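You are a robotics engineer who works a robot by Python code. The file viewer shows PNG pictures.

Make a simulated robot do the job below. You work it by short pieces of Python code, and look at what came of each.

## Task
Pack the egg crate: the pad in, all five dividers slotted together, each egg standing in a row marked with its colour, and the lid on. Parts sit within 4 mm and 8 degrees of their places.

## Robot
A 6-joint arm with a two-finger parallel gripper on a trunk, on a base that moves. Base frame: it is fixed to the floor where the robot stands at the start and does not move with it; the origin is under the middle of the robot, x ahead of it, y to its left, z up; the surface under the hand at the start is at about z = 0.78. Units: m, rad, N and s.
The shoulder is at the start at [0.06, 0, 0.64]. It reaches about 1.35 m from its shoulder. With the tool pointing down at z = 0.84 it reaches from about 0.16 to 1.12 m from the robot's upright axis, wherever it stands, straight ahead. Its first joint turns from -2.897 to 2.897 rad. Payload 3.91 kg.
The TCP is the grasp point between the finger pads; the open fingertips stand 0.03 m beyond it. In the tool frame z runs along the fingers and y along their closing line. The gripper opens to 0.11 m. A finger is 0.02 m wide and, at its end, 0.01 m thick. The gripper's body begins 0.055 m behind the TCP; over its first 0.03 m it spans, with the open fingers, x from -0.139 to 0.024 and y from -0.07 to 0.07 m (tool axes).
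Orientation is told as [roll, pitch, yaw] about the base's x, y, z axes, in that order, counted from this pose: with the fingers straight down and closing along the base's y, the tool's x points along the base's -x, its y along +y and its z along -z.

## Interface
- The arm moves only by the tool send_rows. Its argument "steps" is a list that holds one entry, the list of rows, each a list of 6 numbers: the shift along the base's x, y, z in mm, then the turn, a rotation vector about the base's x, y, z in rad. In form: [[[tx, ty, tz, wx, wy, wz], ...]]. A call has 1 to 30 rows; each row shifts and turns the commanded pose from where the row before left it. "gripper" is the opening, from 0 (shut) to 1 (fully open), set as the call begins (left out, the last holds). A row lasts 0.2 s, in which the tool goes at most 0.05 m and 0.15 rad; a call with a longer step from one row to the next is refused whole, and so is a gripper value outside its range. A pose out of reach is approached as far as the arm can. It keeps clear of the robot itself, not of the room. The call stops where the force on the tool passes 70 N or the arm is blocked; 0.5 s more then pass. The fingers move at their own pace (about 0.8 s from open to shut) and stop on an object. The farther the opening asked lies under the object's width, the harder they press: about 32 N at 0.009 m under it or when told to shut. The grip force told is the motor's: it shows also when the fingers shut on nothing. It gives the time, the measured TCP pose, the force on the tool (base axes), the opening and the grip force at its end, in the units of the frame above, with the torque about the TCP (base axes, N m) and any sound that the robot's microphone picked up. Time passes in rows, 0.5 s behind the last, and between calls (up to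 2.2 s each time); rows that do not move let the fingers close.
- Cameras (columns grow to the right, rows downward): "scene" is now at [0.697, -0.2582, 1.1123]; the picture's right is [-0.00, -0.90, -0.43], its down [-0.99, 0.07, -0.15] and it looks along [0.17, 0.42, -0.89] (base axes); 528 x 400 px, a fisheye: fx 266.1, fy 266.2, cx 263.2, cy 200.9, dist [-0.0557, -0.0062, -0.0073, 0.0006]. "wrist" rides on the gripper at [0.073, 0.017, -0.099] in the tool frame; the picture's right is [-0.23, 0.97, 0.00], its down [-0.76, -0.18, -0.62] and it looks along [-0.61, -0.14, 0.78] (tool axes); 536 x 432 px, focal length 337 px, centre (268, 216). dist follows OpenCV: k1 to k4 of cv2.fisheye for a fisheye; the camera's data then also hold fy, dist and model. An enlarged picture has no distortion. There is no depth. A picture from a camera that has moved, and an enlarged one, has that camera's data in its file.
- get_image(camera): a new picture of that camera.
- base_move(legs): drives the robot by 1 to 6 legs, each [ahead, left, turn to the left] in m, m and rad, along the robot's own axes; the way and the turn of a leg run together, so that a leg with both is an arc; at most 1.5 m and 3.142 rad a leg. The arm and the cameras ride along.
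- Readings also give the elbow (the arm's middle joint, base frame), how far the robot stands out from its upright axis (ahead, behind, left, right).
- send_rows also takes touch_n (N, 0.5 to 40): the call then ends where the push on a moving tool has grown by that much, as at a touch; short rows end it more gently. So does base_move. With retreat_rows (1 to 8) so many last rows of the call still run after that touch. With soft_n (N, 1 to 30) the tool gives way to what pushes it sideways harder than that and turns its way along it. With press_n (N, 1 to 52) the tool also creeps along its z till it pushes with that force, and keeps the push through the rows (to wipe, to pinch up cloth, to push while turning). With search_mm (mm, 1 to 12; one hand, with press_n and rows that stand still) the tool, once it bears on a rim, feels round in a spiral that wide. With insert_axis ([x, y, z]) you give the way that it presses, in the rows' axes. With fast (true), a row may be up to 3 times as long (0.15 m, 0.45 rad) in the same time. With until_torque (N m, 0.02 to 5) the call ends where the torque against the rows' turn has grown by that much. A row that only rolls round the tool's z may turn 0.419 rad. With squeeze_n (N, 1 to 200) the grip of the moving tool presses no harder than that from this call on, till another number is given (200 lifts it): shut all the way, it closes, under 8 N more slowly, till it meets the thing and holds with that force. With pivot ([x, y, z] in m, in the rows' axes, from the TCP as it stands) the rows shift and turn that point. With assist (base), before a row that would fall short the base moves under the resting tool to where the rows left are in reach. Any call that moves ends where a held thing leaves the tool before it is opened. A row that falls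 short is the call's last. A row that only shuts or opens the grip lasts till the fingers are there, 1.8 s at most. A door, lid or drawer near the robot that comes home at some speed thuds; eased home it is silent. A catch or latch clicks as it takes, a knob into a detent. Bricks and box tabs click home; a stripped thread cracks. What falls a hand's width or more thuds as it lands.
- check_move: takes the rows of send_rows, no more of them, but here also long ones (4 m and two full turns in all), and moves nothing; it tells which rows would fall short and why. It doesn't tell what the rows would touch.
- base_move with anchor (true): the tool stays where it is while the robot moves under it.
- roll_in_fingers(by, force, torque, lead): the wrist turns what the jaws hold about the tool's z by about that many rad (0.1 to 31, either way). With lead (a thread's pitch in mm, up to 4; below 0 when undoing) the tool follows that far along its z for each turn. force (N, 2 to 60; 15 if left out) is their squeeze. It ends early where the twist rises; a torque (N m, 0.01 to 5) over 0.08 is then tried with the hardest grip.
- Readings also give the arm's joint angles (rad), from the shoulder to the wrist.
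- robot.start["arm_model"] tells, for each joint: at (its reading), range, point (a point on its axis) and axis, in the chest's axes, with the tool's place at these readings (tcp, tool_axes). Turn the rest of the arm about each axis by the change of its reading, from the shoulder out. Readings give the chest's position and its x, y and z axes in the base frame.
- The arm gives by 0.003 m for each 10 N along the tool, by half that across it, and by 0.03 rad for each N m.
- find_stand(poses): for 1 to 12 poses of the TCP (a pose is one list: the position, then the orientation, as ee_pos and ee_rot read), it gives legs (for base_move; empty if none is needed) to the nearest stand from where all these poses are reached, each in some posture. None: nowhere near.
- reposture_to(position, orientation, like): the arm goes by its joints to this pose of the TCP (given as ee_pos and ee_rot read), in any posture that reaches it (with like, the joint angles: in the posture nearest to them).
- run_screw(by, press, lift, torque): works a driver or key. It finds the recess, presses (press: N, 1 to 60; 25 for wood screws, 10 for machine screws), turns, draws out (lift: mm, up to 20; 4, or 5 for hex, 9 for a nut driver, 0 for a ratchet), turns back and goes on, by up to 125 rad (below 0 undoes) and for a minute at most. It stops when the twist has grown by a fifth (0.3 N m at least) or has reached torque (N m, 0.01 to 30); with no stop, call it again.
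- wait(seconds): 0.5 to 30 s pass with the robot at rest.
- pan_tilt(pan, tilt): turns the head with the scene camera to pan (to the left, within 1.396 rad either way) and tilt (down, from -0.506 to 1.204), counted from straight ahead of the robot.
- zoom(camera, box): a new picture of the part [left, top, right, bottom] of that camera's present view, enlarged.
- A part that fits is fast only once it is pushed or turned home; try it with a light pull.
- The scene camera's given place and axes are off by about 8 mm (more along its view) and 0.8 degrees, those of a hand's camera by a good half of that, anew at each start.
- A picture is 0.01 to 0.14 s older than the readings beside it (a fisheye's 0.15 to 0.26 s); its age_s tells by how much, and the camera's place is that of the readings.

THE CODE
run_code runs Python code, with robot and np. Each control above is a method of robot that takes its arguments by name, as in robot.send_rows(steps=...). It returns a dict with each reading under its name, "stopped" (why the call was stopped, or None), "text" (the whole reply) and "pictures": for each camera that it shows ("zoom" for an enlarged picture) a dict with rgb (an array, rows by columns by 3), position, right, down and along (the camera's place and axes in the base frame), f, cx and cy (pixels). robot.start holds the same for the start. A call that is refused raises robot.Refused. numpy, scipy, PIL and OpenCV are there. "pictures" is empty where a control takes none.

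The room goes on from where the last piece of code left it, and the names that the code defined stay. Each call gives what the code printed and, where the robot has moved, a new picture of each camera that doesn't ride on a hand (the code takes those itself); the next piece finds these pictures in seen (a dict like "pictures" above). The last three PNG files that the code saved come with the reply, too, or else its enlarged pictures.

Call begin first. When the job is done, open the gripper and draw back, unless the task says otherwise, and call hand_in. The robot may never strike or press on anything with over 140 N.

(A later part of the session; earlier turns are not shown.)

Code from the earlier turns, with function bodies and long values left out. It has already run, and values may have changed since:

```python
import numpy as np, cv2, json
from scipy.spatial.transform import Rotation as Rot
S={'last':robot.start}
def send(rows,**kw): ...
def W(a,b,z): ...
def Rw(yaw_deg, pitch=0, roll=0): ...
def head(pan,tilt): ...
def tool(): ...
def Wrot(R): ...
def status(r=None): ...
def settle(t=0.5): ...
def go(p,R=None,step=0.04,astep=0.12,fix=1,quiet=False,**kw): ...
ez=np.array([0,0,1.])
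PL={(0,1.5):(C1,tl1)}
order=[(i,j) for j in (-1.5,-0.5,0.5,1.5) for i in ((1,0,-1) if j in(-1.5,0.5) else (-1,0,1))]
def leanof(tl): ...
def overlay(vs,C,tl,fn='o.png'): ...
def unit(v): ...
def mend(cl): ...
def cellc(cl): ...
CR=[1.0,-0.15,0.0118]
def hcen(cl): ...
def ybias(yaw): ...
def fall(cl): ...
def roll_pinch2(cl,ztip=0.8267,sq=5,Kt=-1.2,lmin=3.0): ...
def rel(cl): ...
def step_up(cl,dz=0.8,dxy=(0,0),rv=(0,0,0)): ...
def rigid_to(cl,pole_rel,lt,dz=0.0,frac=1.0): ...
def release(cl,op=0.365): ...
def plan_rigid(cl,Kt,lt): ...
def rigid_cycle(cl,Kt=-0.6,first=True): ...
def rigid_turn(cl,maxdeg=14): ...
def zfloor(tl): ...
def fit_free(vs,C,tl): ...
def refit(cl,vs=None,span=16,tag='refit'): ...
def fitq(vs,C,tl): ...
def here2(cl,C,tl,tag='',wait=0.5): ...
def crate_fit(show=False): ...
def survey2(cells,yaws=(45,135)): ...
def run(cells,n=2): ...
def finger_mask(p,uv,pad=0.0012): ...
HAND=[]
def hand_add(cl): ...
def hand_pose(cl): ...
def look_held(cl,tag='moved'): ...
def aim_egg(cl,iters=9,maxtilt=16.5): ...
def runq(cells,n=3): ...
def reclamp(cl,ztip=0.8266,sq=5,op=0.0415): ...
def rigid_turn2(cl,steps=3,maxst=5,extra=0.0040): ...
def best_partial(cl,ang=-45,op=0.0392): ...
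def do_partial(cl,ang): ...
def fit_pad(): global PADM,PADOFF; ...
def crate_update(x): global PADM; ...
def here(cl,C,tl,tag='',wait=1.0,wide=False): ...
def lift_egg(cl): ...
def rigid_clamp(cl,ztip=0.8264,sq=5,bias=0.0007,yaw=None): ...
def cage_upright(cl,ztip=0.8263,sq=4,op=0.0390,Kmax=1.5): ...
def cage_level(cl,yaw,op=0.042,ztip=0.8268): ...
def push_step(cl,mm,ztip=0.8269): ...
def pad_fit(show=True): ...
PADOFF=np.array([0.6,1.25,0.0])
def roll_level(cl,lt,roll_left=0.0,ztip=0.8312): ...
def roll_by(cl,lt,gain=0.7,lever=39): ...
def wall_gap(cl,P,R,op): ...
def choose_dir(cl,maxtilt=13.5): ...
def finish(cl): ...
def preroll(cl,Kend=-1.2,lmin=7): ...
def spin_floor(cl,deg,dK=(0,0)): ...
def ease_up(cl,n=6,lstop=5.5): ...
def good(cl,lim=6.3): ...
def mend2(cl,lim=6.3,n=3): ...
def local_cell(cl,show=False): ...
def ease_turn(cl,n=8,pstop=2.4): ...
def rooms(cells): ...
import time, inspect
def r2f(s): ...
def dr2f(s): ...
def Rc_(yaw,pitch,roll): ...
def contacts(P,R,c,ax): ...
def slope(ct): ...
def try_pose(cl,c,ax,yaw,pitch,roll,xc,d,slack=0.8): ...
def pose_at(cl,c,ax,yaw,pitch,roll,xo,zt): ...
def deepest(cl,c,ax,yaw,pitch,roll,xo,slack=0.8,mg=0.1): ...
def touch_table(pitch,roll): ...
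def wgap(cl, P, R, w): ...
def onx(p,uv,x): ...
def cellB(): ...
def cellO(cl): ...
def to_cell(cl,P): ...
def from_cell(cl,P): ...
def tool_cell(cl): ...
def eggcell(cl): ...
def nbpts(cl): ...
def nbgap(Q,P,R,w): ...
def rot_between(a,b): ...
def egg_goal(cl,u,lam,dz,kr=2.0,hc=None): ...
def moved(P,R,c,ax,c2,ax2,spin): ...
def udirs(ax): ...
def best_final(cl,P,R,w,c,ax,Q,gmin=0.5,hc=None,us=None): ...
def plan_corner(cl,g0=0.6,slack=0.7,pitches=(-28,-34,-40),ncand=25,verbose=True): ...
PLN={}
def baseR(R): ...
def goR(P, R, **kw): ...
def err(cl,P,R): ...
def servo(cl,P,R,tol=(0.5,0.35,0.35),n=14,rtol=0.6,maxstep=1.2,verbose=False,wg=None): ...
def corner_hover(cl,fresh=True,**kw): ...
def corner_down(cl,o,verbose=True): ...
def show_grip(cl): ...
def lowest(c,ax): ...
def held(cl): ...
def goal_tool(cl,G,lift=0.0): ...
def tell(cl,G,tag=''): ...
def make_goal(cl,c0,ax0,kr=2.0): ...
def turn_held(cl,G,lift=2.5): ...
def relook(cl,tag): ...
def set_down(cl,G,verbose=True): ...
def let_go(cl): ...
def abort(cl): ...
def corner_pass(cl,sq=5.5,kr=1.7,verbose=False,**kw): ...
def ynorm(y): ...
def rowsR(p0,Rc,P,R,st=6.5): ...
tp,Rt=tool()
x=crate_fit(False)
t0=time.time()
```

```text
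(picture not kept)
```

```python
goR(W(0,0,0.905),Rw(90)); goR(W(0,0,0.905),Rw(0))
REACH={}
def reach(cl,yaw,pitch,roll,P,R):
    k=(cl,round(yaw),pitch,roll)
    if k not in REACH:
        tp,Rt=tool(); P1=PL[cl][0].copy(); P1[2]=0.89; R1=Rw(yaw); Pb=from_cell(cl,P); Rb=baseR(R); R2=baseR(Rc_(yaw,pitch-1.5,roll))
        rows=rowsR(tp,Rt,P1,R1,25)+rowsR(P1,R1,Pb+ez*0.032,R2,12)+rowsR(Pb+ez*0.032,R2,Pb,Rb,12)
        REACH[k]=robot.check_move(steps=[rows])['text'].startswith('every')
    return REACH[k]
def plan_corner(cl,g0=0.7,slack=0.9,pitches=(-28,-34,-40),ncand=20,verbose=True,dgs=None,rolls=(-4,0,4),dyaws=(-18,-12,-6,0,6,12,18),dmax=9.):
    c,ax=eggcell(cl); an=np.degrees(np.arctan2(ax[1],ax[0])); Q=nbpts(cl); Q=Q[Q[:,2]>822]; L=[]
    if dgs is None:
        dg=45+90*np.round((an-45)/90); dgs=[dg]+([dg+90*np.sign(an-dg)] if abs(an-dg)>30 else [])
    for dg in dgs:
      for pitch in pitches:
        for yaw in dg+180+np.array(dyaws):
            for roll in rolls:
                for xc in -np.arange(0,9.1,1.0):
                    lo,hi=0.,dmax; t=None
                    for k in range(5):
                        m=(lo+hi)/2; t_=try_pose(cl,c,ax,yaw,pitch,roll,xc,m,slack=slack)
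                        if t_ is not None and t_[1]>=g0: lo=m; t=t_
                        else: hi=m
                    if t is not None: L.append((t[0],yaw,pitch,roll,xc,lo,t))
    L.sort(key=lambda x:x[0]); out=[]
    for sl,yaw,pitch,roll,xc,d,t in L:
        if len(out)>=ncand: break
        nb=nbgap(Q,t[2],t[3],t[4]+2*slack)
        if nb<1.5 or not reach(cl,yaw,pitch,roll,t[2],t[3]): continue
        f=best_final(cl,t[2],t[3],t[4],c,ax,Q,gmin=GMIN)
        out.append(dict(cost=sl+(f[0] if f else 9),sl=sl,yaw=yaw,pitch=pitch,roll=roll,xc=xc,d=d,P=t[2],R=t[3],w=t[4],g=t[1],nb=nb,f=f,slack=slack))
    out.sort(key=lambda x:x['cost'])
    if verbose:
        for o in out[:verbose]:
            f=o['f']; print(cl,'slope %.1f yaw %d pitch %d roll %d xc %.1f d %.1f w %.1f gap %.1f nb %.1f'%(o['sl'],o['yaw'],o['pitch'],o['roll'],o['xc'],o['d'],o['w'],o['g'],o['nb']),'| final',None if f is None else 'lean %d dz %.1f dir %d spin %d gap %.1f'%(f[1],f[2],np.degrees(np.arctan2(f[3][1],f[3][0])),f[4],f[5]))
    return out[0] if out else None
GMIN=0.6
t0=time.time()
for cl in [(0,1.5),(-1,-0.5),(-1,1.5)]:
    PLN[cl]=plan_corner(cl,verbose=3,pitches=(-28,-32,-36,-40),slack=0.8,g0=0.6)
print(time.time()-t0); print({k:v for k,v in REACH.items() if k[3]==-4})
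```

```text
(0, 1.5) slope 22.1 yaw 219 pitch -32 roll -4 xc -6.0 d 3.1 w 38.7 gap 0.7 nb 10.0 | final lean 5 dz 0.8 dir -40 spin 8 gap 0.7
(0, 1.5) slope 23.7 yaw 219 pitch -32 roll -4 xc -7.0 d 2.0 w 37.9 gap 0.7 nb 11.4 | final lean 3 dz 0.3 dir -40 spin 2 gap 1.1
(0, 1.5) slope 22.6 yaw 219 pitch -28 roll -4 xc -6.0 d 2.8 w 38.5 gap 0.7 nb 9.1 | final lean 5 dz 0.8 dir -40 spin 1 gap 0.6
(-1, -0.5) slope 20.9 yaw 219 pitch -32 roll -4 xc -6.0 d 3.1 w 38.7 gap 0.7 nb 9.9 | final lean 3 dz 0.3 dir -40 spin 8 gap 0.7
(-1, -0.5) slope 21.3 yaw 213 pitch -32 roll -4 xc -6.0 d 2.2 w 38.1 gap 0.7 nb 9.0 | final lean 3 dz 0.3 dir -40 spin 20 gap 0.7
(-1, -0.5) slope 21.5 yaw 213 pitch -28 roll -4 xc -7.0 d 2.0 w 37.8 gap 0.7 nb 9.1 | final lean 3 dz 0.3 dir -40 spin 19 gap 1.0
(-1, 1.5) slope 15.3 yaw 309 pitch -40 roll 0 xc -5.0 d 4.5 w 40.0 gap 0.7 nb 15.1 | final lean 3 dz 0.3 dir 140 spin 5 gap 1.4
(-1, 1.5) slope 15.6 yaw 309 pitch -40 roll 0 xc -4.0 d 4.2 w 39.9 gap 0.7 nb 14.6 | final lean 3 dz 0.3 dir 119 spin 11 gap 1.2
(-1, 1.5) slope 15.7 yaw 309 pitch -36 roll 0 xc -5.0 d 4.2 w 39.8 gap 0.8 nb 14.0 | final lean 3 dz 0.3 dir 140 spin 5 gap 1.2
101.47310161590576
{((0, 1.5), 213, -40, -4): False, ((0, 1.5), 213, -32, -4): False, ((0, 1.5), 213, -36, -4): False, ((0, 1.5), 207, -32, -4): False, ((0, 1.5), 207, -36, -4): False, ((0, 1.5), 207, -40, -4): False, ((0, 1.5), 213, -28, -4): False, ((0, 1.5), 207, -28, -4): False, ((0, 1.5), 219, -36, -4): False, ((0, 1.5), 219, -32, -4): True, ((0, 1.5), 219, -40, -4): False, ((0, 1.5), 219, -28, -4): True, ((-1, -0.5), 219, -36, -4): True, ((-1, -0.5), 219, -32, -4): True, ((-1, -0.5), 219, -40, -4): False, ((-1, -0.5), 213, -32, -4): True, ((-1, -0.5), 219, -28, -4): True, ((-1, -0.5), 213, -36, -4): False, ((-1, -0.5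), 213, -28, -4): True, ((-1, -0.5), 207, -28, -4): False, ((-1, -0.5), 207, -32, -4): False, ((-1, -0.5), 213, -40, -4): False, ((-1, -0.5), 207, -36, -4): False, ((-1, -0.5), 207, -40, -4): False}
at 4057 s; pictures: scene
```

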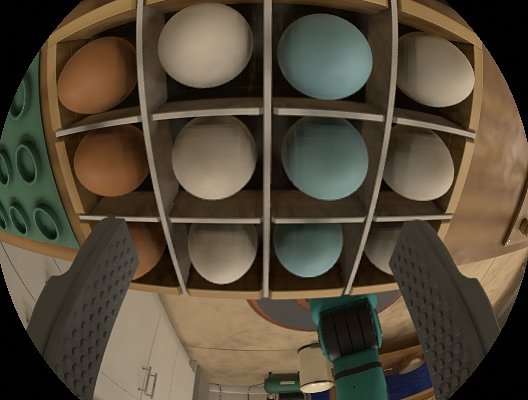

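```python
def corner_hover(cl,fresh=True,**kw):
    tp,_=tool(); assert tp[2]>0.878
    o=PLN.get(cl) or plan_corner(cl,verbose=0,**kw)
    if fresh:
        P=PL[cl][0].copy(); P[2]=0.89
        if abs(Wrot(tool()[1])[1:]).max()>5: goR(np.r_[tp[:2],max(tp[2],0.89)],Rw(Wrot(tool()[1])[0]))
        goR(P,Rw(o['yaw']),gripper=0.5); PL[cl]=here(cl,*PL[cl],'before',1.2)
        kw=dict(kw); kw.update(dgs=[o['yaw']-180],dyaws=(0,),pitches=(o['pitch'],))
        o=PLN[cl]=plan_corner(cl,verbose=1,**kw)
    Pb=from_cell(cl,o['P']); Rb=baseR(o['R']); o['op']=o['w']-2.6+2*o['slack']
    r=goR(Pb+ez*0.032,Rb,gripper=o['op']/110); assert not r['stopped']; settle(0.5)
    e,rv,et,_,_=err(cl,o['P']+[0,0,32],o['R']); print('   hover err',np.round(et,1),np.round(np.degrees(rv),1)); assert np.degrees(np.linalg.norm(rv))<2 and abs(et).max()<4
    return o
def check_crate():
    tp,Rt=tool(); goR(np.r_[tp[:2],0.92],Rw(0)); old=np.array(CR); x=crate_fit(False); d=x-old
    print('   crate moved',np.round(d[:2],2),round(np.degrees(d[2]),2),'deg')
    if np.hypot(*d[:2])>0.25 or abs(d[2])>0.002: crate_update(x)
    head(0,0.54); go(W(0,0,0.905),Rw(0),fix=0,quiet=True)
t0=time.time()
ok=corner_pass((-1,-0.5),sq=7.5,kr=2.2,slack=0.8,g0=0.6); print(ok,time.time()-t0)
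if ok: check_crate()
```

```text
===== (-1, -0.5)
   before (-1, -0.5) off [7.  0.5] pole [-0.4 -1.4] z 812.0 lean [18.   4.7] = 18.9 fit 0.06 score 8.3
(-1, -0.5) slope 20.0 yaw 219 pitch -32 roll -4 xc -6.0 d 2.2 w 39.0 gap 0.8 nb 10.0 | final lean 3 dz 0.8 dir -40 spin 14 gap 0.9
   hover err [-0.6 -0.7  0.9] [-0.  -0.  -0.1]
W [-39.3 -23.7 854.6] ypr [-139.57  -32.14   -4.29] F [ 0.2 -0.5  0.6] T [ 0.03 -0.01  0.03] w 0.0387 ff 0.0 stop None 
W [-39.5 -24.  854.7] ypr [-139.77  -32.26   -3.89] F [ 0.4 -0.3  0.4] T [0.02 0.01 0.01] w 0.0341 ff 8.2 stop None 
   clamped (-1, -0.5) off [7.7 0.9] pole [-0.2 -1.3] z 811.7 lean [19.1  5.4] = 20.2 fit 0.03 score 7.0 in tool [15.6 -0.6 41.2] w 0.0341
   model width 38.5 read 34.1 slope 21.6 s [11. 14.] gap 1.4
W [-39.7 -24.1 856.7] ypr [-139.78  -32.25   -3.88] F [ 0.7 -0.4 -1. ] T [-0.03  0.01  0.  ] w 0.0341 ff 7.7 stop None 
   lifted (-1, -0.5) off [7.5 0.5] pole [-0.4 -1.7] z 814.4 lean [19.1  5.5] = 20.3 fit 0.03 score 7.0 in tool [15.7 -0.5 41.2] w 0.0341
   rest K [3.22 1.17] floor 788.13 goal lean 3 dz 0.3 dir [ 0.77 -0.64] spin 14 gap 0.7
   path gap 2.6 nb 6.8 rows 16
   turned (-1, -0.5) off [ 6.2 -1.9] pole [ 5.3 -1. ] z 814.2 lean [ 2.  -2.2] = 3.0 fit 0.08 score 8.2 in tool [15.8 -0.4 41.1] w 0.0341
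      dev 0.5 deg 0.4 mm fit 0.07
   touch
W [-54.3 -34.  856.4] ypr [-129.21  -13.41    1.53] F [-1.   0.6  0.5] T [0.02 0.05 0.  ] w 0.0341 ff 9.2 stop stopped in row 2: the force on the tool changed by as much as was asked; the commanded pose now lies on the row's line, as far along as the tool got 
   touch lean [ 2.1 -2. ] K [ 1.6  -1.49] over floor 0.75 gap(open) 0.8 w 34.1 Fz 0.5
W [-54.2 -34.5 856.4] ypr [-129.21  -13.47    1.5 ] F [-0.9 -0.   0.2] T [ 0.03 -0.01  0.01] w 0.0371 ff 0.2 stop None 
   free (-1, -0.5) off [ 5.9 -2.2] pole [ 5.2 -1.4] z 812.9 lean [ 1.7 -1.9] = 2.6 fit 0.09 score 8.9
True 144.51126527786255
crate [ 2.5123 -0.0324 -0.0179] size 0.03 n 42 res 0.11
   crate moved [-0.04  0.04] 0.08 deg
at 4108 s; pictures: scene, o.png
```

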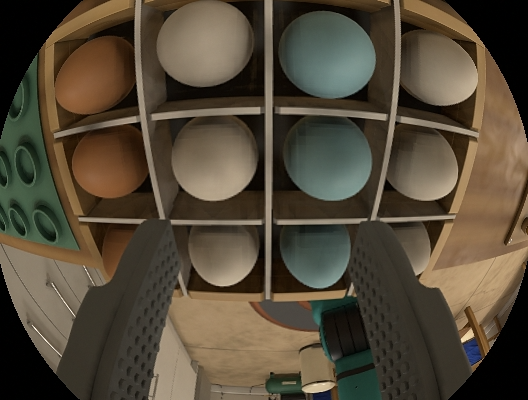

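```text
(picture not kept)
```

```python
t0=time.time()
ok=corner_pass((-1,1.5),sq=7.9,kr=2.2,slack=0.9,g0=0.6,verbose=True); print(ok,time.time()-t0)
if tool()[0][2]>0.88: check_crate()
```

```text
===== (-1, 1.5)
   before (-1, 1.5) off [2.1 3. ] pole [ 5.3 -1.2] z 812.2 lean [-7.7 10.2] = 12.9 fit 0.1 score 9.3
(-1, 1.5) slope 15.5 yaw 309 pitch -40 roll 0 xc -5.0 d 3.9 w 39.9 gap 0.9 nb 15.3 | final lean 3 dz 0.3 dir 140 spin 5 gap 1.8
   hover err [ 1.3 -0.4 -1.4] [ 0.   0.1 -0.1]
     e [ 0.32  0.04 -2.05] rot 0.12 F [-0.2  0.4  0.4] gap None
     e [-0.14  0.05 -0.78] rot 0.59 F [ 0.5 -0.5  0. ] gap None
     e [-0.97  1.06  0.45] rot 0.2 F [-0.1  0.5 -0.7] gap None
     e [ 0.43  0.07 -0.35] rot 0.17 F [ 0.2  0.8 -0.5] gap None
     e [ 0.43  0.07 -2.05] rot 0.17 F [ 0.2  0.8 -0.5] gap 3.13
     e [-0.21  0.08 -0.85] rot 0.18 F [-0.1  0.   0.1] gap 2.77
     e [ 0.21 -0.9   0.35] rot 0.18 F [-0.7  0.3  0.5] gap 1.82
     e [ 0.58  0.04 -0.38] rot 0.65 F [ 0.3  0.  -0.1] gap 2.51
     e [ 0.58  0.04 -1.68] rot 0.65 F [ 0.3  0.  -0.1] gap 2.51
     e [-0.26 -0.02 -0.55] rot 0.31 F [ 0.3  0.3 -0.2] gap 2.07
     e [-0.26 -0.02 -1.85] rot 0.31 F [ 0.3  0.3 -0.2] gap 2.07
     e [ 0.23 -0.93 -0.57] rot 0.47 F [0.3 0.  0.2] gap 0.94
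     e [-0.47  0.01 -0.44] rot 0.25 F [0.5 1.  0.8] gap 1.42
     e [-0.47  0.01 -1.58] rot 0.25 F [0.5 1.  0.8] gap 1.42
     e [-0.11  0.1  -0.38] rot 0.24 F [-0.2  0.  -1. ] gap 0.94
     e [ 0.37  0.15 -0.11] rot 0.52 F [ 0.1  1.  -0.1] gap 0.72
W [-63.2  98.1 851.9] ypr [-50.34 -39.7    0.04] F [-0.3  1.  -0.1] T [-0.01 -0.03 -0.04] w 0.0397 ff 0.0 stop None 
W [-62.8  97.5 851.9] ypr [-50.09 -39.74  -0.12] F [-0.2  0.3  0.7] T [-0.01  0.02  0.02] w 0.0361 ff 7.9 stop None 
   clamped (-1, 1.5) off [2.5 3. ] pole [ 5.6 -1.3] z 812.0 lean [-7.5 10.4] = 13.0 fit 0.09 score 6.5 in tool [14.8  0.5 39.6] w 0.0361
   model width 39.8 read 36.1 slope 16.1 s [10.7 11.3] gap 1.6
W [-63.1  97.8 853.6] ypr [-50.11 -39.72  -0.1 ] F [ 0.7 -1.  -0.7] T [ 0.02 -0.03 -0.01] w 0.0359 ff 6.8 stop None 
   lifted (-1, 1.5) off [0.9 2.7] pole [ 3.8 -1.7] z 815.3 lean [-6.9 10.5] = 12.7 fit 0.07 score 5.8 in tool [14.8 -0.  39.7] w 0.0359
   rest K [1.14 3.13] floor 788.34 goal lean 3 dz 0.3 dir [-0.77  0.64] spin 6 gap 1.9
   path gap 3.3 nb 14.5 rows 9
   turned (-1, 1.5) off [0.8 2.5] pole [1.9 1.9] z 813.2 lean [-2.6  1.5] = 3.0 fit 0.06 score 6.9 in tool [14.7  0.6 39.7] w 0.0364
      dev 0.3 deg 0.4 mm fit 0.06
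     e [-0.69 -1.22  0.19] rot 0.41 F [-0.4 -0.1 -0.3]
     e [-0.58  0.18 -0.42] rot 0.41 F [ 1.3  0.1 -0.3]
     e [ 0.21 -0.53 -0.01] rot 0.41 F [ 0.   0.  -0.5]
     e [ 0.21 -0.51 -0.  ] rot 0.4 F [-0.2 -0.8  0.1]
     e [ 0.36  0.56 -0.22] rot 0.4 F [-0.5  0.8 -1.2]
     e [0.49 0.5  0.18] rot 0.4 F [ 0.5  0.  -0.8]
     e [-0.04 -0.35 -0.22] rot 0.4 F [ 0.4  0.1 -0.8]
     e [-0.04 -0.35 -1.32] rot 0.4 F [ 0.4  0.1 -0.8]
     e [-0.39  0.27 -0.52] rot 0.4 F [-0.4  0.3 -0.8]
     e [-0.35  0.18 -0.52] rot 0.4 F [ 1.2  0.3 -1. ]
     e [-0.27  0.14 -0.51] rot 0.41 F [0.2 0.8 0.2]
   touch
W [-62.2  89.1 854.4] ypr [-44.71 -30.09   1.78] F [ 0.8 -0.6  0.7] T [-0.01 -0.03  0.  ] w 0.0364 ff 6.9 stop stopped in row 2: the force on the tool changed by as much as was asked; the commanded pose now lies on the row's line, as far along as the tool got 
   touch lean [-2.6  1.6] K [-1.61  1.5 ] over floor 0.70 gap(open) 2.0 w 36.4 Fz 0.7
W [-62.2  89.1 854.3] ypr [-44.67 -30.09   1.71] F [-0.3 -0.4  0.5] T [ 0.01 -0.01 -0.01] w 0.0402 ff 0.1 stop None 
   free (-1, 1.5) off [0.2 1.4] pole [ 2.4 -0.1] z 812.2 lean [-5.3  3.6] = 6.5 fit 0.1 score 9.9
True 188.774756193161
crate [ 2.6085 -0.0477 -0.018 ] size 0.11 n 42 res 0.12
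   crate moved [0.06 0.02] 0.08 deg
at 4155 s; pictures: scene, o.png
```

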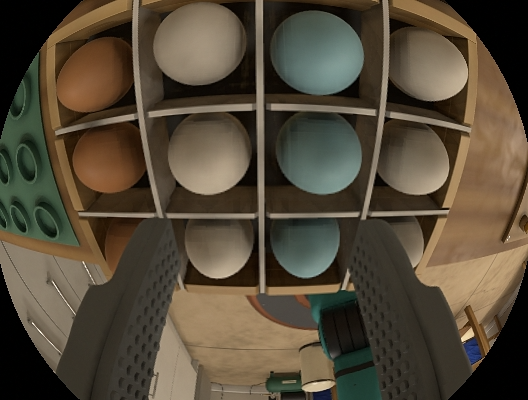

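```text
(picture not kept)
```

```python
t0=time.time(); cl=(0,1.5)
print(leanof(PL[cl][1])[0],eggcell(cl))
o=plan_corner(cl,verbose=6,pitches=(-30,-33,-35),slack=0.7,g0=0.4,dgs=[45],dyaws=(-9,-6,-3,0),rolls=(-12,-9,-6,-3,0),ncand=30)
print(time.time()-t0)
```

```text
21.944436893995334 (array([  3.2739,   2.0974, 810.7697]), array([0.3683, 0.0633, 0.9275]))
(0, 1.5) slope 22.0 yaw 219 pitch -30 roll -9 xc -7.0 d 1.1 w 37.2 gap 0.5 nb 9.1 | final lean 3 dz 0.3 dir -40 spin 16 gap 1.2
(0, 1.5) slope 21.9 yaw 219 pitch -30 roll -6 xc -6.0 d 2.5 w 38.3 gap 0.4 nb 8.9 | final lean 3 dz 0.8 dir -40 spin 3 gap 0.9
(0, 1.5) slope 22.5 yaw 219 pitch -30 roll -6 xc -7.0 d 2.0 w 37.8 gap 0.7 nb 10.0 | final lean 3 dz 0.3 dir -40 spin 3 gap 1.2
(0, 1.5) slope 22.8 yaw 219 pitch -30 roll -9 xc -8.0 d 0.6 w 36.7 gap 0.4 nb 10.2 | final lean 3 dz 0.3 dir -40 spin 16 gap 2.0
(0, 1.5) slope 22.8 yaw 222 pitch -30 roll -9 xc -6.0 d 1.1 w 37.3 gap 0.4 nb 9.1 | final lean 3 dz 0.3 dir -40 spin 13 gap 1.3
(0, 1.5) slope 23.4 yaw 219 pitch -30 roll -9 xc -6.0 d 0.6 w 36.8 gap 0.6 nb 8.8 | final lean 3 dz 0.3 dir -40 spin 16 gap 1.2
83.88622426986694
at 4155 s; pictures: scene
```

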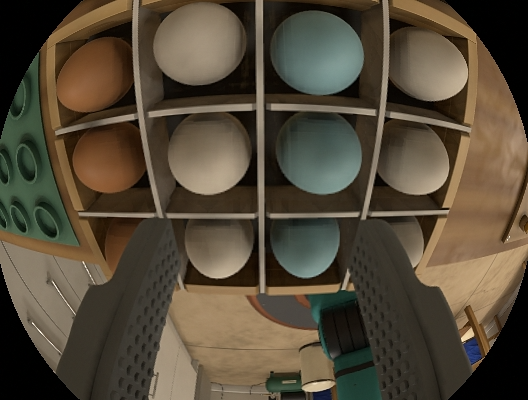

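```python
t0=time.time()
print(PLN[cl]['yaw'],PLN[cl]['pitch'])
ok=corner_pass(cl,sq=7.9,kr=2.2,slack=0.6,g0=0.5,rolls=(-6,-4,-2),verbose=False); print(ok,time.time()-t0)
if tool()[0][2]>0.88: check_crate()
```

```text
219.0 -32
===== (0, 1.5)
   before (0, 1.5) off [4.9 1.8] pole [-3.4  0.2] z 812.0 lean [20.   3.9] = 20.8 fit 0.06 score 8.1
(0, 1.5) slope 20.3 yaw 219 pitch -32 roll -4 xc -6.0 d 2.8 w 39.4 gap 0.5 nb 9.8 | final lean 7 dz 0.3 dir 9 spin 2 gap 1.0
   hover err [-0.  -0.  -0.1] [-0.8  1.4 -0.1]
W [ 13.8  88.9 853.9] ypr [-139.98  -31.9    -3.54] F [-0.2 -0.7 -0.5] T [0.01 0.03 0.01] w 0.0388 ff 0.1 stop None 
W [ 13.7  89.1 853.7] ypr [-139.99  -31.97   -3.52] F [ 0.1 -0.1  0.4] T [-0.03 -0.    0.  ] w 0.0346 ff 5.3 stop None 
   clamped (0, 1.5) off [5.1 2.1] pole [-3.2  0.4] z 811.2 lean [20.   4.2] = 20.9 fit 0.06 score 6.2 in tool [15.3 -0.8 40.7] w 0.0346
   model width 39.0 read 34.6 slope 21.6 s [ 9.8 14.1] gap 1.2
W [ 13.6  89.1 855.3] ypr [-139.99  -31.96   -3.52] F [ 1.1  0.5 -0.5] T [ 0.   -0.03  0.05] w 0.0346 ff 5.5 stop None 
   lifted (0, 1.5) off [6.1 2.1] pole [-2.2  0.5] z 814.0 lean [20.2  4. ] = 21.1 fit 0.04 score 6.1 in tool [15.3 -0.8 40.7] w 0.0346
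   rest K [2.45 1.52] floor 787.68 goal lean 3 dz 1.4 dir [ 0.77 -0.64] spin 2 gap 0.5
   path gap 2.0 nb 6.5 rows 14
   turned (0, 1.5) off [ 3.8 -3.7] pole [ 1.9 -2.7] z 815.8 lean [ 4.8 -2.5] = 5.4 fit 0.04 score 7.2 in tool [15.4 -0.6 40.6] w 0.0346
      dev 0.3 deg 0.2 mm fit 0.04
   touch
W [  2.   75.3 859.6] ypr [-139.6   -13.67    2.15] F [-0.5  0.7  0.1] T [0.05 0.01 0.02] w 0.0346 ff 5.2 stop stopped in row 3: the force on the tool changed by as much as was asked; the commanded pose now lies on the row's line, as far along as the tool got 
   touch lean [ 3.2 -3.1] K [ 4.19 -6.38] over floor 4.48 gap(open) 2.9 w 34.6 Fz 0.1
W [  1.8  75.5 859.5] ypr [-139.59  -13.74    2.13] F [ 0.2  0.2 -0.4] T [-0.04  0.02 -0.02] w 0.0376 ff 0.2 stop None 
   free (0, 1.5) off [ 5.1 -0.7] pole [ 1.5 -6.4] z 812.1 lean [ 8.8 13.7] = 16.6 fit 0.06 score 7.8
True 182.5380425453186
crate [ 2.5987  0.0051 -0.0181] size 0.09 n 42 res 0.1
   crate moved [0.05 0.07] 0.08 deg
at 4210 s; pictures: scene, o.png
```

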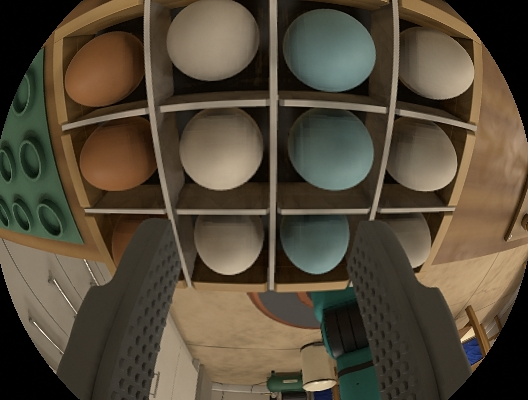

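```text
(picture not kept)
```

```python
t0=time.time()
go(W(0,0,0.90),Rw(0),fix=0,quiet=True,gripper=0.8)
GV=survey2([(0,1.5),(1,1.5),(-1,1.5),(0,0.5)]); overlay(GV[(0,1.5)][0],*PL[(0,1.5)]); print(time.time()-t0)
```

```text
(-1, 1.5) lean [-5.8  3.2] = 6.6 | in crate [-1.2  2.5] = 2.8 | K [-1.3  1.5] 2.02 fit 0.1
(0, 0.5) lean [ 8.4 -9.2] = 12.6 | in crate [ 4.1 -2.9] = 5.0 | K [ 2.3 -2.2] 3.16 fit 0.05
(0, 1.5) lean [10.  14.4] = 17.8 | in crate [4.7 0.9] = 4.8 | K [ 2.6 -1.4] 2.95 fit 0.08
(1, 1.5) lean [-3.9  1.5] = 4.2 | in crate [-1.3  2.6] = 2.9 | K [-1.6  2.1] 2.7 fit 0.09
82.94551968574524
at 4235 s; pictures: scene, o.png
```

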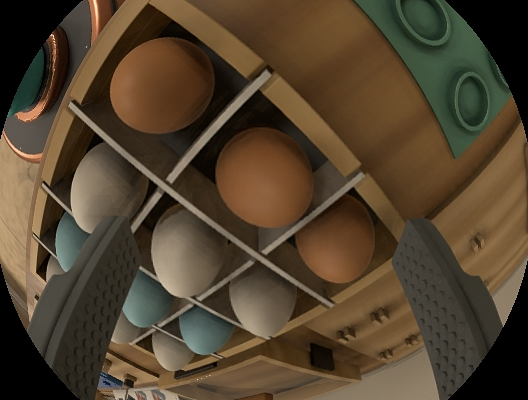

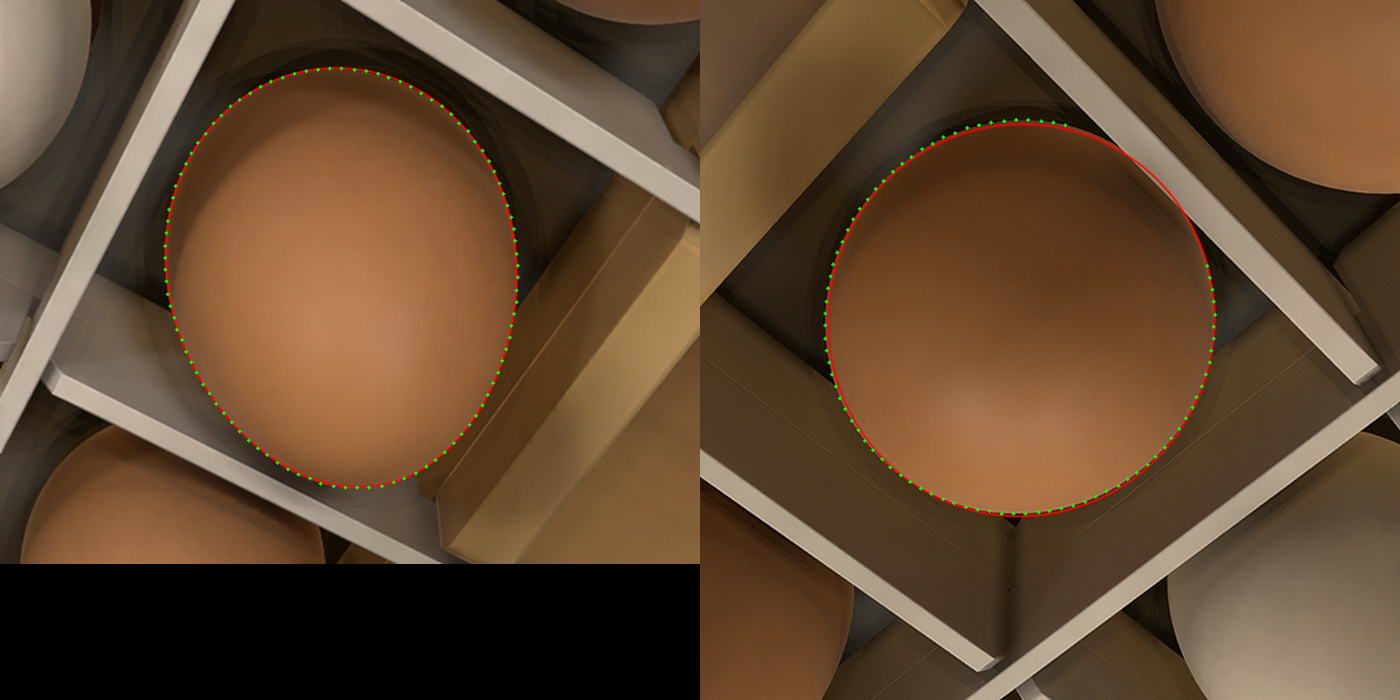

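```python
def best_final(cl,P,R,w,c,ax,Q,gmin=0.5,hc=None,us=None):
    opts=sorted([(0.35*(lam-LAM0)+1.2*(dz-0.3),lam,dz) for lam in (LAM0,5,7,10,13) for dz in (0.3,0.8,1.4)])
    an=unit(np.r_[ax[:2],0])[:2]; us=us or US.get(cl)
    for cost,lam,dz in opts:
        best=None
        for u in ((us or udirs(ax)) if lam<6 else [an]):
            c2,a2=egg_goal(cl,u,lam,dz,hc=hc); R1=moved(P,R,c,ax,c2,a2,0)[1]
            y0=np.degrees(np.arctan2(R1[1,1],R1[0,1])); s0=(45-y0+45)%90-45
            for spin in s0+np.array([0,-6,6,-12,12]):
                P2,R2=moved(P,R,c,ax,c2,a2,spin); yw=Wrot(baseR(R2))[0]
                if yw<-130 or yw>165: continue
                g=wgap(cl,P2,R2,w+3.0)
                if g>=gmin and (best is None or g>best[0]) and nbgap(Q,P2,R2,w+3)>1.5: best=(g,u,spin)
        if best: return cost,lam,dz,best[1],best[2],best[0]
    return None
LAM0=3; US={}
def turn_held(cl,G,lift=2.5):
    c,ax,P,R=held(cl); P2,R2=goal_tool(cl,G,lift); loc=(c-2.5*ax-P)@R; K1=P+R@loc; K2=P2+R2@loc; rv=Rot.from_matrix(R2@R.T).as_rotvec(); n=int(np.ceil(np.degrees(np.linalg.norm(rv))/1.6))+1
    wg=S['r']['grip_width']*1000+2.8; Q=nbpts(cl); path=[]
    for i in range(1,n+1):
        Ri=Rot.from_rotvec(rv*i/n).as_matrix()@R; Pi=K1+(K2-K1)*i/n-Ri@loc; path.append((Pi,Ri))
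    g=min(wgap(cl,p_,r_,wg) for p_,r_ in path); nb=min(nbgap(Q,p_,r_,wg) for p_,r_ in path); print('   path gap %.1f nb %.1f rows %d'%(g,nb,n)); assert g>0.7 and nb>1.2
    rows=[]; pp=P
    for Pi,Ri in path: rows.append(list(map(float,list(cellB().T@(Pi-pp))+list(cellB().T@rv/n)))); pp=Pi
    tx=robot.check_move(steps=[rows])['text']
    if not tx.startswith('every'): print(tx[:300]); return False
    r=send(rows+[[0]*6]*2,touch_n=2.5)
    if r['stopped']: print('   touch while turning'); status(); return False
    e=err(cl,P2,R2); 
    if np.degrees(np.linalg.norm(e[1]))>1.2: print('   turn fell short',np.round(e[0],1),np.round(np.degrees(e[1]),1),S['r']['joint angles']); return False
    return True
_let_go=let_go
def let_go(cl):
    G=S['G']; c,ax,P,R=held(cl); K=(c-2.5*ax)[:2]-G['hc']
    assert np.hypot(*(K-G['kr']*G['u']))<1.0 and lowest(c,ax)-G['floor']<G['dz']+1.0,'not at the goal'
    _let_go(cl)
goR(W(0,0,0.905),Rw(90)); goR(W(0,0,0.905),Rw(0))
t0=time.time(); cl=(0,1.5); print(eggcell(cl))
PLN[cl]=plan_corner(cl,verbose=4,pitches=(-28,-32,-36),slack=0.7,g0=0.6,dgs=[45],dyaws=(0,6,12,18),rolls=(-4,0,4,8))
o2=plan_corner(cl,verbose=2,pitches=(-34,-40),slack=0.7,g0=0.6,dgs=[135],dyaws=(-18,-12,-6,0),rolls=(-8,-4,0,4,8))
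print(time.time()-t0)
```

```text
(array([  3.8972,  -0.3682, 811.3533]), array([0.179 , 0.2484, 0.952 ]))
(0, 1.5) slope 18.2 yaw 225 pitch -32 roll 4 xc -4.0 d 3.4 w 39.1 gap 0.7 nb 11.3 | final lean 7 dz 0.3 dir 54 spin 4 gap 0.7
(0, 1.5) slope 18.4 yaw 225 pitch -28 roll 4 xc -5.0 d 3.1 w 38.8 gap 0.6 nb 11.2 | final lean 7 dz 0.3 dir 54 spin 4 gap 0.7
(0, 1.5) slope 20.0 yaw 225 pitch -32 roll 4 xc -6.0 d 2.0 w 38.0 gap 0.8 nb 11.3 | final lean 3 dz 0.3 dir -40 spin 5 gap 1.0
(0, 1.5) slope 19.7 yaw 225 pitch -28 roll 4 xc -6.0 d 2.2 w 38.2 gap 0.6 nb 12.4 | final lean 3 dz 0.8 dir -40 spin 5 gap 0.7
(0, 1.5) slope 28.0 yaw 315 pitch -40 roll 0 xc -0.0 d 3.1 w 39.7 gap 0.6 nb 6.7 | final lean 7 dz 0.3 dir 54 spin 6 gap 0.7
(0, 1.5) slope 28.5 yaw 315 pitch -40 roll 0 xc -1.0 d 3.7 w 39.7 gap 0.7 nb 7.3 | final lean 7 dz 0.3 dir 54 spin 6 gap 0.7
32.24816656112671
at 4241 s; pictures: scene
```

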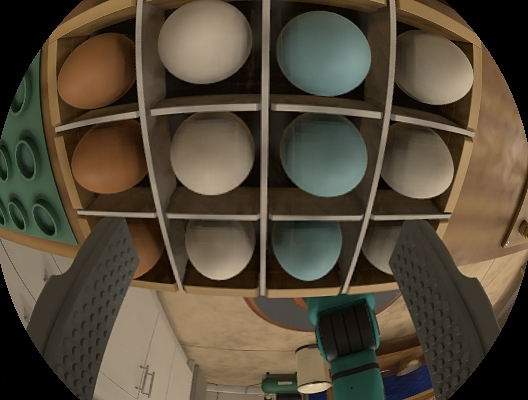

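```python
t0=time.time()
def dirs(*a): return [np.array([np.cos(np.radians(t)),np.sin(np.radians(t))]) for t in a]
US[cl]=dirs(100,140,-40,60)
ok=corner_pass(cl,sq=7.9,kr=2.1,slack=0.7,g0=0.7,rolls=(0,2,4,6),verbose=False); print(ok,time.time()-t0)
if tool()[0][2]>0.88: check_crate()
```

```text
===== (0, 1.5)
   before (0, 1.5) off [ 5.1 -0.7] pole [ 1.4 -6.4] z 812.1 lean [ 9.  13.9] = 16.8 fit 0.05 score 8.3
(0, 1.5) slope 18.7 yaw 225 pitch -32 roll 4 xc -5.0 d 2.0 w 38.6 gap 0.8 nb 12.0 | final lean 3 dz 0.3 dir 59 spin 4 gap 1.0
   hover err [ 0.1 -0.1  1.3] [-0.2  0.2  0.3]
W [ 10.1  93.  855.2] ypr [-133.72  -32.11    4.01] F [ 0.1 -0.2 -0.2] T [-0.01  0.02  0.02] w 0.0381 ff 0.1 stop None 
W [ 10.4  93.1 856.1] ypr [-133.63  -32.08    3.8 ] F [-2.6  2.6  2.2] T [ 0.1   0.07 -0.04] w 0.0338 ff 5.8 stop None 
   clamped (0, 1.5) off [ 5.7 -0.3] pole [ 2.3 -5. ] z 813.2 lean [ 8.1 11.5] = 14.2 fit 0.11 score 5.9 in tool [14.3  0.2 41.9] w 0.0338
   model width 38.6 read 33.8 slope 19.1 s [12.4 13.5] gap 1.7
W [ 10.4  93.1 857.2] ypr [-133.72  -32.06    4.01] F [-0.1 -0.5  0.1] T [-0.03 -0.03 -0.01] w 0.0338 ff 5.2 stop None 
   lifted (0, 1.5) off [ 5.6 -0.2] pole [ 1.9 -5.7] z 814.0 lean [ 9.1 13.1] = 16.1 fit 0.05 score 6.3 in tool [14.7  0.2 42.6] w 0.0338
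   not lifted
   abort: gap 2.7
   free (0, 1.5) off [ 5.4 -0.7] pole [ 1.9 -6.6] z 812.1 lean [ 8.5 14.5] = 17.0 fit 0.06 score 8.4
False 100.16365361213684
crate [ 2.5794  0.0388 -0.0179] size 0.07 n 42 res 0.11
   crate moved [0.03 0.11] 0.08 deg
at 4277 s; pictures: scene, o.png
```

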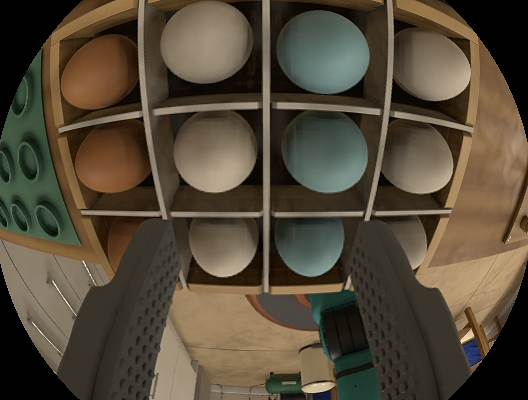

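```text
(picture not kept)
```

```python
def corner_pass(cl,sq=7.0,kr=2.0,verbose=False,bias=0.5,**kw):
    S['cl']=cl; print('=====',cl)
    o=corner_hover(cl,**kw); cr,axr=eggcell(cl)
    K=(cr-2.5*axr)[:2]-(hcen(cl)-cellc(cl)); y_=o['R'][:,1]; sft=-y_*bias*(K@y_[:2])/max(np.hypot(*K),1.5)
    g=wgap(cl,o['P']+sft,o['R'],o['op']+2.8); print('   shift',np.round(sft,2),'gap',round(g,2))
    o['P']=o['P']+sft+[0,0,max(0,kw.get('g0',0.7)-0.2-g)]
    r=go(from_cell(cl,o['P']+[0,0,o['d']+3]),baseR(o['R']),step=0.003,touch_n=2,fix=0,quiet=True)
    if r['stopped'] or servo(cl,o['P']+[0,0,o['d']+1.5],o['R'],maxstep=2,verbose=verbose) is False: abort(cl); return False
    if not corner_down(cl,o,verbose):
        e,rv,et,p,Rt=err(cl,o['P'],o['R']); print('   touched with',np.round(et,2),'left')
        if et[2]<-1.3: abort(cl); return False
    status(); print('   err',np.round(err(cl,o['P'],o['R'])[2],2)); send([[0]*6]*9,gripper=0,squeeze_n=sq); status(); w0=S['r']['grip_width']
    HAND.clear(); hand_add(cl)
    send([[0,0,1.0,0,0,0]]*2+[[0]*6]*2); status()
    if S['r']['grip_width']<w0-0.0009: print('   slips'); abort(cl); return False
    c,ax,P,R=held(cl); send([[0,0,float(np.clip(791.2-lowest(c,ax),0.3,1.5)),0,0,0]]+[[0]*6]*2)
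    Cp,tlp=hand_pose(cl); PL[cl]=here2(cl,Cp,tlp,'lifted',0.5); HAND.clear(); hand_add(cl); show_grip(cl)
    if lowest(*eggcell(cl))<789.2: print('   not lifted'); return False
    G=S['G']=make_goal(cl,cr,axr,kr); G['floor']=788.3
    return corner_finish(cl,verbose)
def corner_finish(cl,verbose=False):
    G=S['G']
    if not turn_held(cl,G,lift=2.2): return False
    dev,dc,e=relook(cl,'turned')
    if e<0.125 and (dev>1.5 or dc>0.9):
        relook(cl,'again')
        if not turn_held(cl,G,lift=2.2): return False
    set_down(cl,G,verbose); let_go(cl); return True
t0=time.time()
ok=corner_pass(cl,sq=7.9,kr=2.0,slack=0.7,g0=0.7,rolls=(0,2,4,6),bias=0.7); print(ok,time.time()-t0)
if tool()[0][2]>0.88: check_crate()
```

```text
===== (0, 1.5)
   before (0, 1.5) off [ 5.3 -0.7] pole [ 1.7 -6.6] z 812.1 lean [ 8.6 14.3] = 16.9 fit 0.06 score 8.2
(0, 1.5) slope 18.3 yaw 225 pitch -32 roll 4 xc -5.0 d 2.0 w 38.6 gap 0.8 nb 12.0 | final lean 3 dz 0.3 dir 59 spin 4 gap 1.2
   hover err [ 1.1 -0.7  0.3] [-0.2 -0.   0.2]
   shift [-0.5   0.46 -0.04] gap 0.96
W [  9.5  93.1 855. ] ypr [-133.68  -32.03    3.99] F [ 0.3 -1.  -0.3] T [-0.04  0.01 -0.02] w 0.0378 ff 0.0 stop None 
   err [0.1  0.16 0.04]
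W [  9.4  93.3 854.9] ypr [-133.69  -32.11    4.  ] F [ 0.6 -0.4 -0.1] T [ 0.06 -0.01  0.02] w 0.0347 ff 7.5 stop None 
W [ 10.   92.8 857.1] ypr [-133.69  -32.09    4.  ] F [-0.7  0.3 -1.6] T [-0.04 -0.02 -0.02] w 0.0347 ff 7.4 stop None 
   lifted (0, 1.5) off [ 5.6 -0.4] pole [ 2.1 -6.5] z 814.9 lean [ 8.4 14.8] = 17.3 fit 0.05 score 6.4 in tool [14.7  0.4 41.6] w 0.0347
   model width 38.6 read 34.7 slope 18.5 s [12.8 12.6] gap 2.7
   rest K [ 3.11 -1.76] floor 788.54 goal lean 3 dz 0.3 dir [0.5  0.87] spin 4 gap 1.3
   path gap 2.6 nb 8.2 rows 11
   turned (0, 1.5) off [3.1 2.6] pole [2.7 1.5] z 814.7 lean [1.  2.8] = 3.0 fit 0.04 score 7.0 in tool [14.9  0.3 41.7] w 0.0347
      dev 0.1 deg 0.2 mm fit 0.05
   touch
W [  1.4  84.8 856.9] ypr [-128.28  -18.18    0.58] F [-0.2  0.7  1.5] T [ 0.02  0.03 -0.01] w 0.0347 ff 7.1 stop stopped in row 3: the force on the tool changed by as much as was asked; the commanded pose now lies on the row's line, as far along as the tool got 
   touch lean [1.2 2.8] K [0.48 0.88] over floor 0.76 gap(open) 1.3 w 34.7 Fz 1.5
W [  1.5  84.8 856.8] ypr [-128.28  -18.24    0.57] F [ 0.  -0.6 -0.5] T [-0.   -0.02  0.01] w 0.0386 ff 0.0 stop None 
   free (0, 1.5) off [3.1 3. ] pole [ 2.1 -0.2] z 812.2 lean [2.4 7.6] = 8.0 fit 0.07 score 8.3
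True 131.87280917167664
crate [ 2.4876 -0.0012 -0.0183] size 0.03 n 42 res 0.11
   crate moved [-0.06  0.07] 0.06 deg
at 4321 s; pictures: scene, o.png
```

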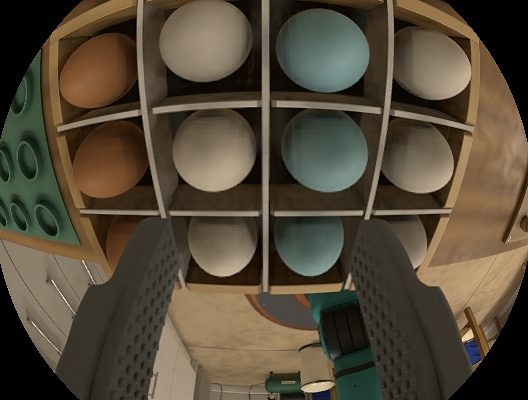

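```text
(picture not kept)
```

```python
t0=time.time()
go(W(0,0,0.90),Rw(0),fix=0,quiet=True,gripper=0.8)
GV=survey2(order); fit_pad(); print(time.time()-t0)
```

```text
(-1, -1.5) lean [  4.2 -10.7] = 11.6 | in crate [ 2.5 -2.7] = 3.7 | K [ 1.5 -1.9] 2.43 fit 0.07
(-1, -0.5) lean [8.1 2.7] = 8.5 | in crate [4.5 1.1] = 4.6 | K [2.9 0.2] 2.9 fit 0.06
(-1, 0.5) lean [ 7.3 -7.3] = 10.4 | in crate [ 4.  -2.7] = 4.9 | K [ 2.4 -2.4] 3.38 fit 0.06
(-1, 1.5) lean [-5.7  3.3] = 6.6 | in crate [-1.1  2.5] = 2.7 | K [-1.3  1.5] 1.96 fit 0.08
(0, -1.5) lean [ 8.1 -4. ] = 9.1 | in crate [ 4.2 -1. ] = 4.3 | K [ 2.7 -0.9] 2.85 fit 0.08
(0, -0.5) lean [ 6.9 -5.5] = 8.8 | in crate [ 4.1 -2.3] = 4.7 | K [ 2.7 -2. ] 3.36 fit 0.05
(0, 0.5) lean [ 8.4 -9.7] = 12.9 | in crate [ 4.2 -3. ] = 5.2 | K [ 2.4 -2.2] 3.3 fit 0.05
(0, 1.5) lean [3.1 8.4] = 9.0 | in crate [2.1 4.1] = 4.6 | K [0.8 2.6] 2.71 fit 0.07
(1, -1.5) lean [ 5.5 -9.3] = 10.8 | in crate [ 2.9 -2.7] = 4.0 | K [ 1.8 -1.8] 2.53 fit 0.06
(1, -0.5) lean [-4.6  0.1] = 4.6 | in crate [-1.8  1.2] = 2.1 | K [-1.8  0.9] 1.99 fit 0.08
(1, 0.5) lean [ 6.5 -3.3] = 7.4 | in crate [ 4.3 -1.3] = 4.5 | K [ 2.7 -1.1] 2.97 fit 0.06
(1, 1.5) lean [-3.8  1.5] = 4.1 | in crate [-1.4  2.5] = 2.8 | K [-1.8  2. ] 2.66 fit 0.08
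pad [ 3.7457  0.3652 -0.0178  2.4878] rel crate [1.1951 0.434  0.0016] res [-0.43 -0.16  0.5  -0.16 -0.21  0.43  0.44  0.11 -0.3   0.01  0.02  0.48  0.38]
280.8425657749176
at 4386 s; pictures: scene, o.png
```

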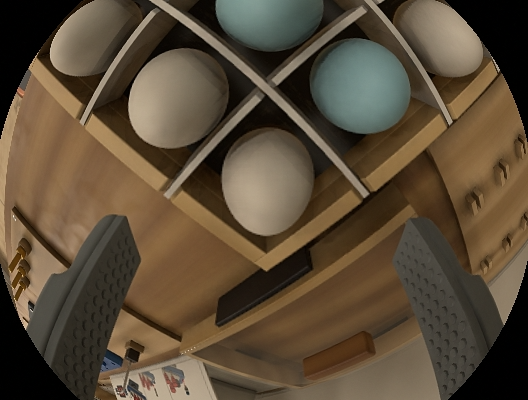

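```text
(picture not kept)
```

```python
RES=dict(zip(sorted(PL),[-0.43,-0.16,0.5,-0.16,-0.21,0.43,0.44,0.11,-0.3,0.01,0.02,0.48]))
LAM0=2.4; GMIN=1.0; FLOOR=788.8
def corner_pass(cl,sq=7.0,kr=2.0,verbose=False,bias=0.5,**kw):
    S['cl']=cl; print('=====',cl)
    o=corner_hover(cl,**kw); cr,axr=eggcell(cl); hc=hcen(cl)-cellc(cl)+ybias(o['yaw'])
    K=(cr-2.5*axr)[:2]-hc; Kn=K/max(np.hypot(*K),1.5); y_=o['R'][:,1]; sft=-y_*bias*(Kn@y_[:2])
    g=wgap(cl,o['P']+sft,o['R'],o['op']+2.8); print('   K',np.round(K,2),'shift',np.round(sft,2),'gap',round(g,2))
    o['P']=o['P']+sft+[0,0,max(0,kw.get('g0',0.7)-0.4-g)]
    r=go(from_cell(cl,o['P']+[0,0,o['d']+3.5]),baseR(o['R']),step=0.003,touch_n=2,fix=0,quiet=True)
    if r['stopped'] or servo(cl,o['P']+[0,0,o['d']+1.5],o['R'],maxstep=2,verbose=verbose) is False: abort(cl); return False
    if not corner_down(cl,o,verbose):
        e,rv,et,p,Rt=err(cl,o['P'],o['R']); print('   touched with',np.round(et,2),'left')
        if et[2]<-1.3: abort(cl); return False
    print('   err',np.round(err(cl,o['P'],o['R'])[2],2)); send([[0]*6]*9,gripper=0,squeeze_n=sq); status(); w0=S['r']['grip_width']
    HAND.clear(); hand_add(cl)
    send([list(cellB().T@np.r_[-0.45*Kn,1.0])+[0,0,0]]*2+[[0]*6]*2); status()
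    if S['r']['grip_width']<w0-0.0009: print('   slips'); abort(cl); return False
    c,ax,P,R=held(cl); send([[0,0,float(np.clip(791.2-lowest(c,ax),0.3,1.5)),0,0,0]]+[[0]*6]*2)
    Cp,tlp=hand_pose(cl); PL[cl]=here2(cl,Cp,tlp,'lifted',0.5); HAND.clear(); hand_add(cl); show_grip(cl)
    if lowest(*eggcell(cl))<789.2: print('   not lifted'); return False
    c,ax,P,R=held(cl); Q=nbpts(cl); Q=Q[Q[:,2]>822]
    f=best_final(cl,P,R,S['r']['grip_width']*1000+3.0,c,ax,Q,hc=hc,gmin=GMIN-0.3); assert f is not None
    G=S['G']=dict(lam=f[1],dz=f[2],u=f[3],spin=f[4],hc=hc,kr=kr,floor=FLOOR); print('   goal lean',f[1],'dz',f[2],'dir',np.round(f[3],2),'spin',round(f[4]),'gap',round(f[5],1),'kr',round(kr,2))
    return corner_finish(cl,verbose)
TU=[(0,1.5),(-1,-0.5),(0,0.5),(-1,-1.5),(-1,0.5),(1,-1.5),(0,-0.5),(0,-1.5),(1,0.5)]
for i,cl in enumerate(TU): US[cl]=dirs(125) if i%2==0 else dirs(-115)
KW=dict(slack=1.1,g0=1.3,rolls=(-3,0,3),dmax=4.5)
goR(W(0,0,0.905),Rw(90)); t0=time.time()
for cl in TU:
    PLN[cl]=plan_corner(cl,verbose=1,pitches=(-30,-36),dgs=[-45],dyaws=(-6,0,6),ncand=40,**KW)
cl=(0,1.5); o2=plan_corner(cl,verbose=1,pitches=(-30,-36),dgs=[135],dyaws=(-6,0,6),ncand=40,**KW); o3=plan_corner(cl,verbose=1,pitches=(-28,-32),dgs=[45],dyaws=(0,6,12),ncand=40,**KW)
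print(time.time()-t0)
```

```text
(0, 1.5) slope 22.9 yaw 135 pitch -36 roll 3 xc -0.0 d 0.7 w 38.1 gap 1.3 nb 11.5 | final lean 2 dz 0.3 dir 125 spin 3 gap 2.3
(-1, -0.5) slope 22.5 yaw 141 pitch -36 roll 3 xc -4.0 d 0.1 w 37.7 gap 1.4 nb 4.2 | final lean 2 dz 0.3 dir -115 spin -7 gap 1.6
(0, 0.5) slope 18.3 yaw 135 pitch -30 roll -3 xc -4.0 d 3.2 w 39.3 gap 1.3 nb 4.6 | final lean 7 dz 0.8 dir -50 spin 7 gap 1.1
(-1, -1.5) slope 17.4 yaw 135 pitch -36 roll -3 xc -4.0 d 3.2 w 39.5 gap 1.4 nb 13.3 | final lean 2 dz 0.3 dir -115 spin 1 gap 1.5
(-1, 0.5) slope 19.1 yaw 135 pitch -36 roll 0 xc -5.0 d 1.3 w 38.3 gap 1.3 nb 12.8 | final lean 2 dz 0.3 dir 125 spin -5 gap 1.3
(1, -1.5) slope 16.5 yaw 135 pitch -36 roll -3 xc -5.0 d 3.2 w 39.4 gap 1.4 nb 7.2 | final lean 2 dz 0.3 dir -115 spin 7 gap 1.0
(0, -0.5) slope 18.2 yaw 141 pitch -30 roll 0 xc -3.0 d 2.5 w 39.0 gap 1.3 nb 3.1 | final lean 7 dz 0.3 dir -39 spin -5 gap 1.3
(0, -1.5) slope 18.1 yaw 141 pitch -36 roll 3 xc -5.0 d 2.0 w 38.9 gap 1.3 nb 5.4 | final lean 2 dz 0.3 dir -115 spin -1 gap 2.1
(1, 0.5) slope 16.6 yaw 135 pitch -30 roll 0 xc -4.0 d 3.7 w 39.8 gap 1.3 nb 5.6 | final lean 7 dz 0.3 dir -28 spin 0 gap 1.5
(0, 1.5) slope 22.0 yaw 315 pitch -36 roll 0 xc -2.0 d 2.1 w 39.1 gap 1.3 nb 7.4 | final lean 2 dz 0.3 dir 125 spin 0 gap 1.1
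(0, 1.5) slope 18.2 yaw 225 pitch -32 roll 0 xc -5.0 d 3.1 w 39.5 gap 1.3 nb 11.5 | final lean 2 dz 0.8 dir 125 spin 5 gap 1.0
202.06088662147522
at 4388 s; pictures: scene
```

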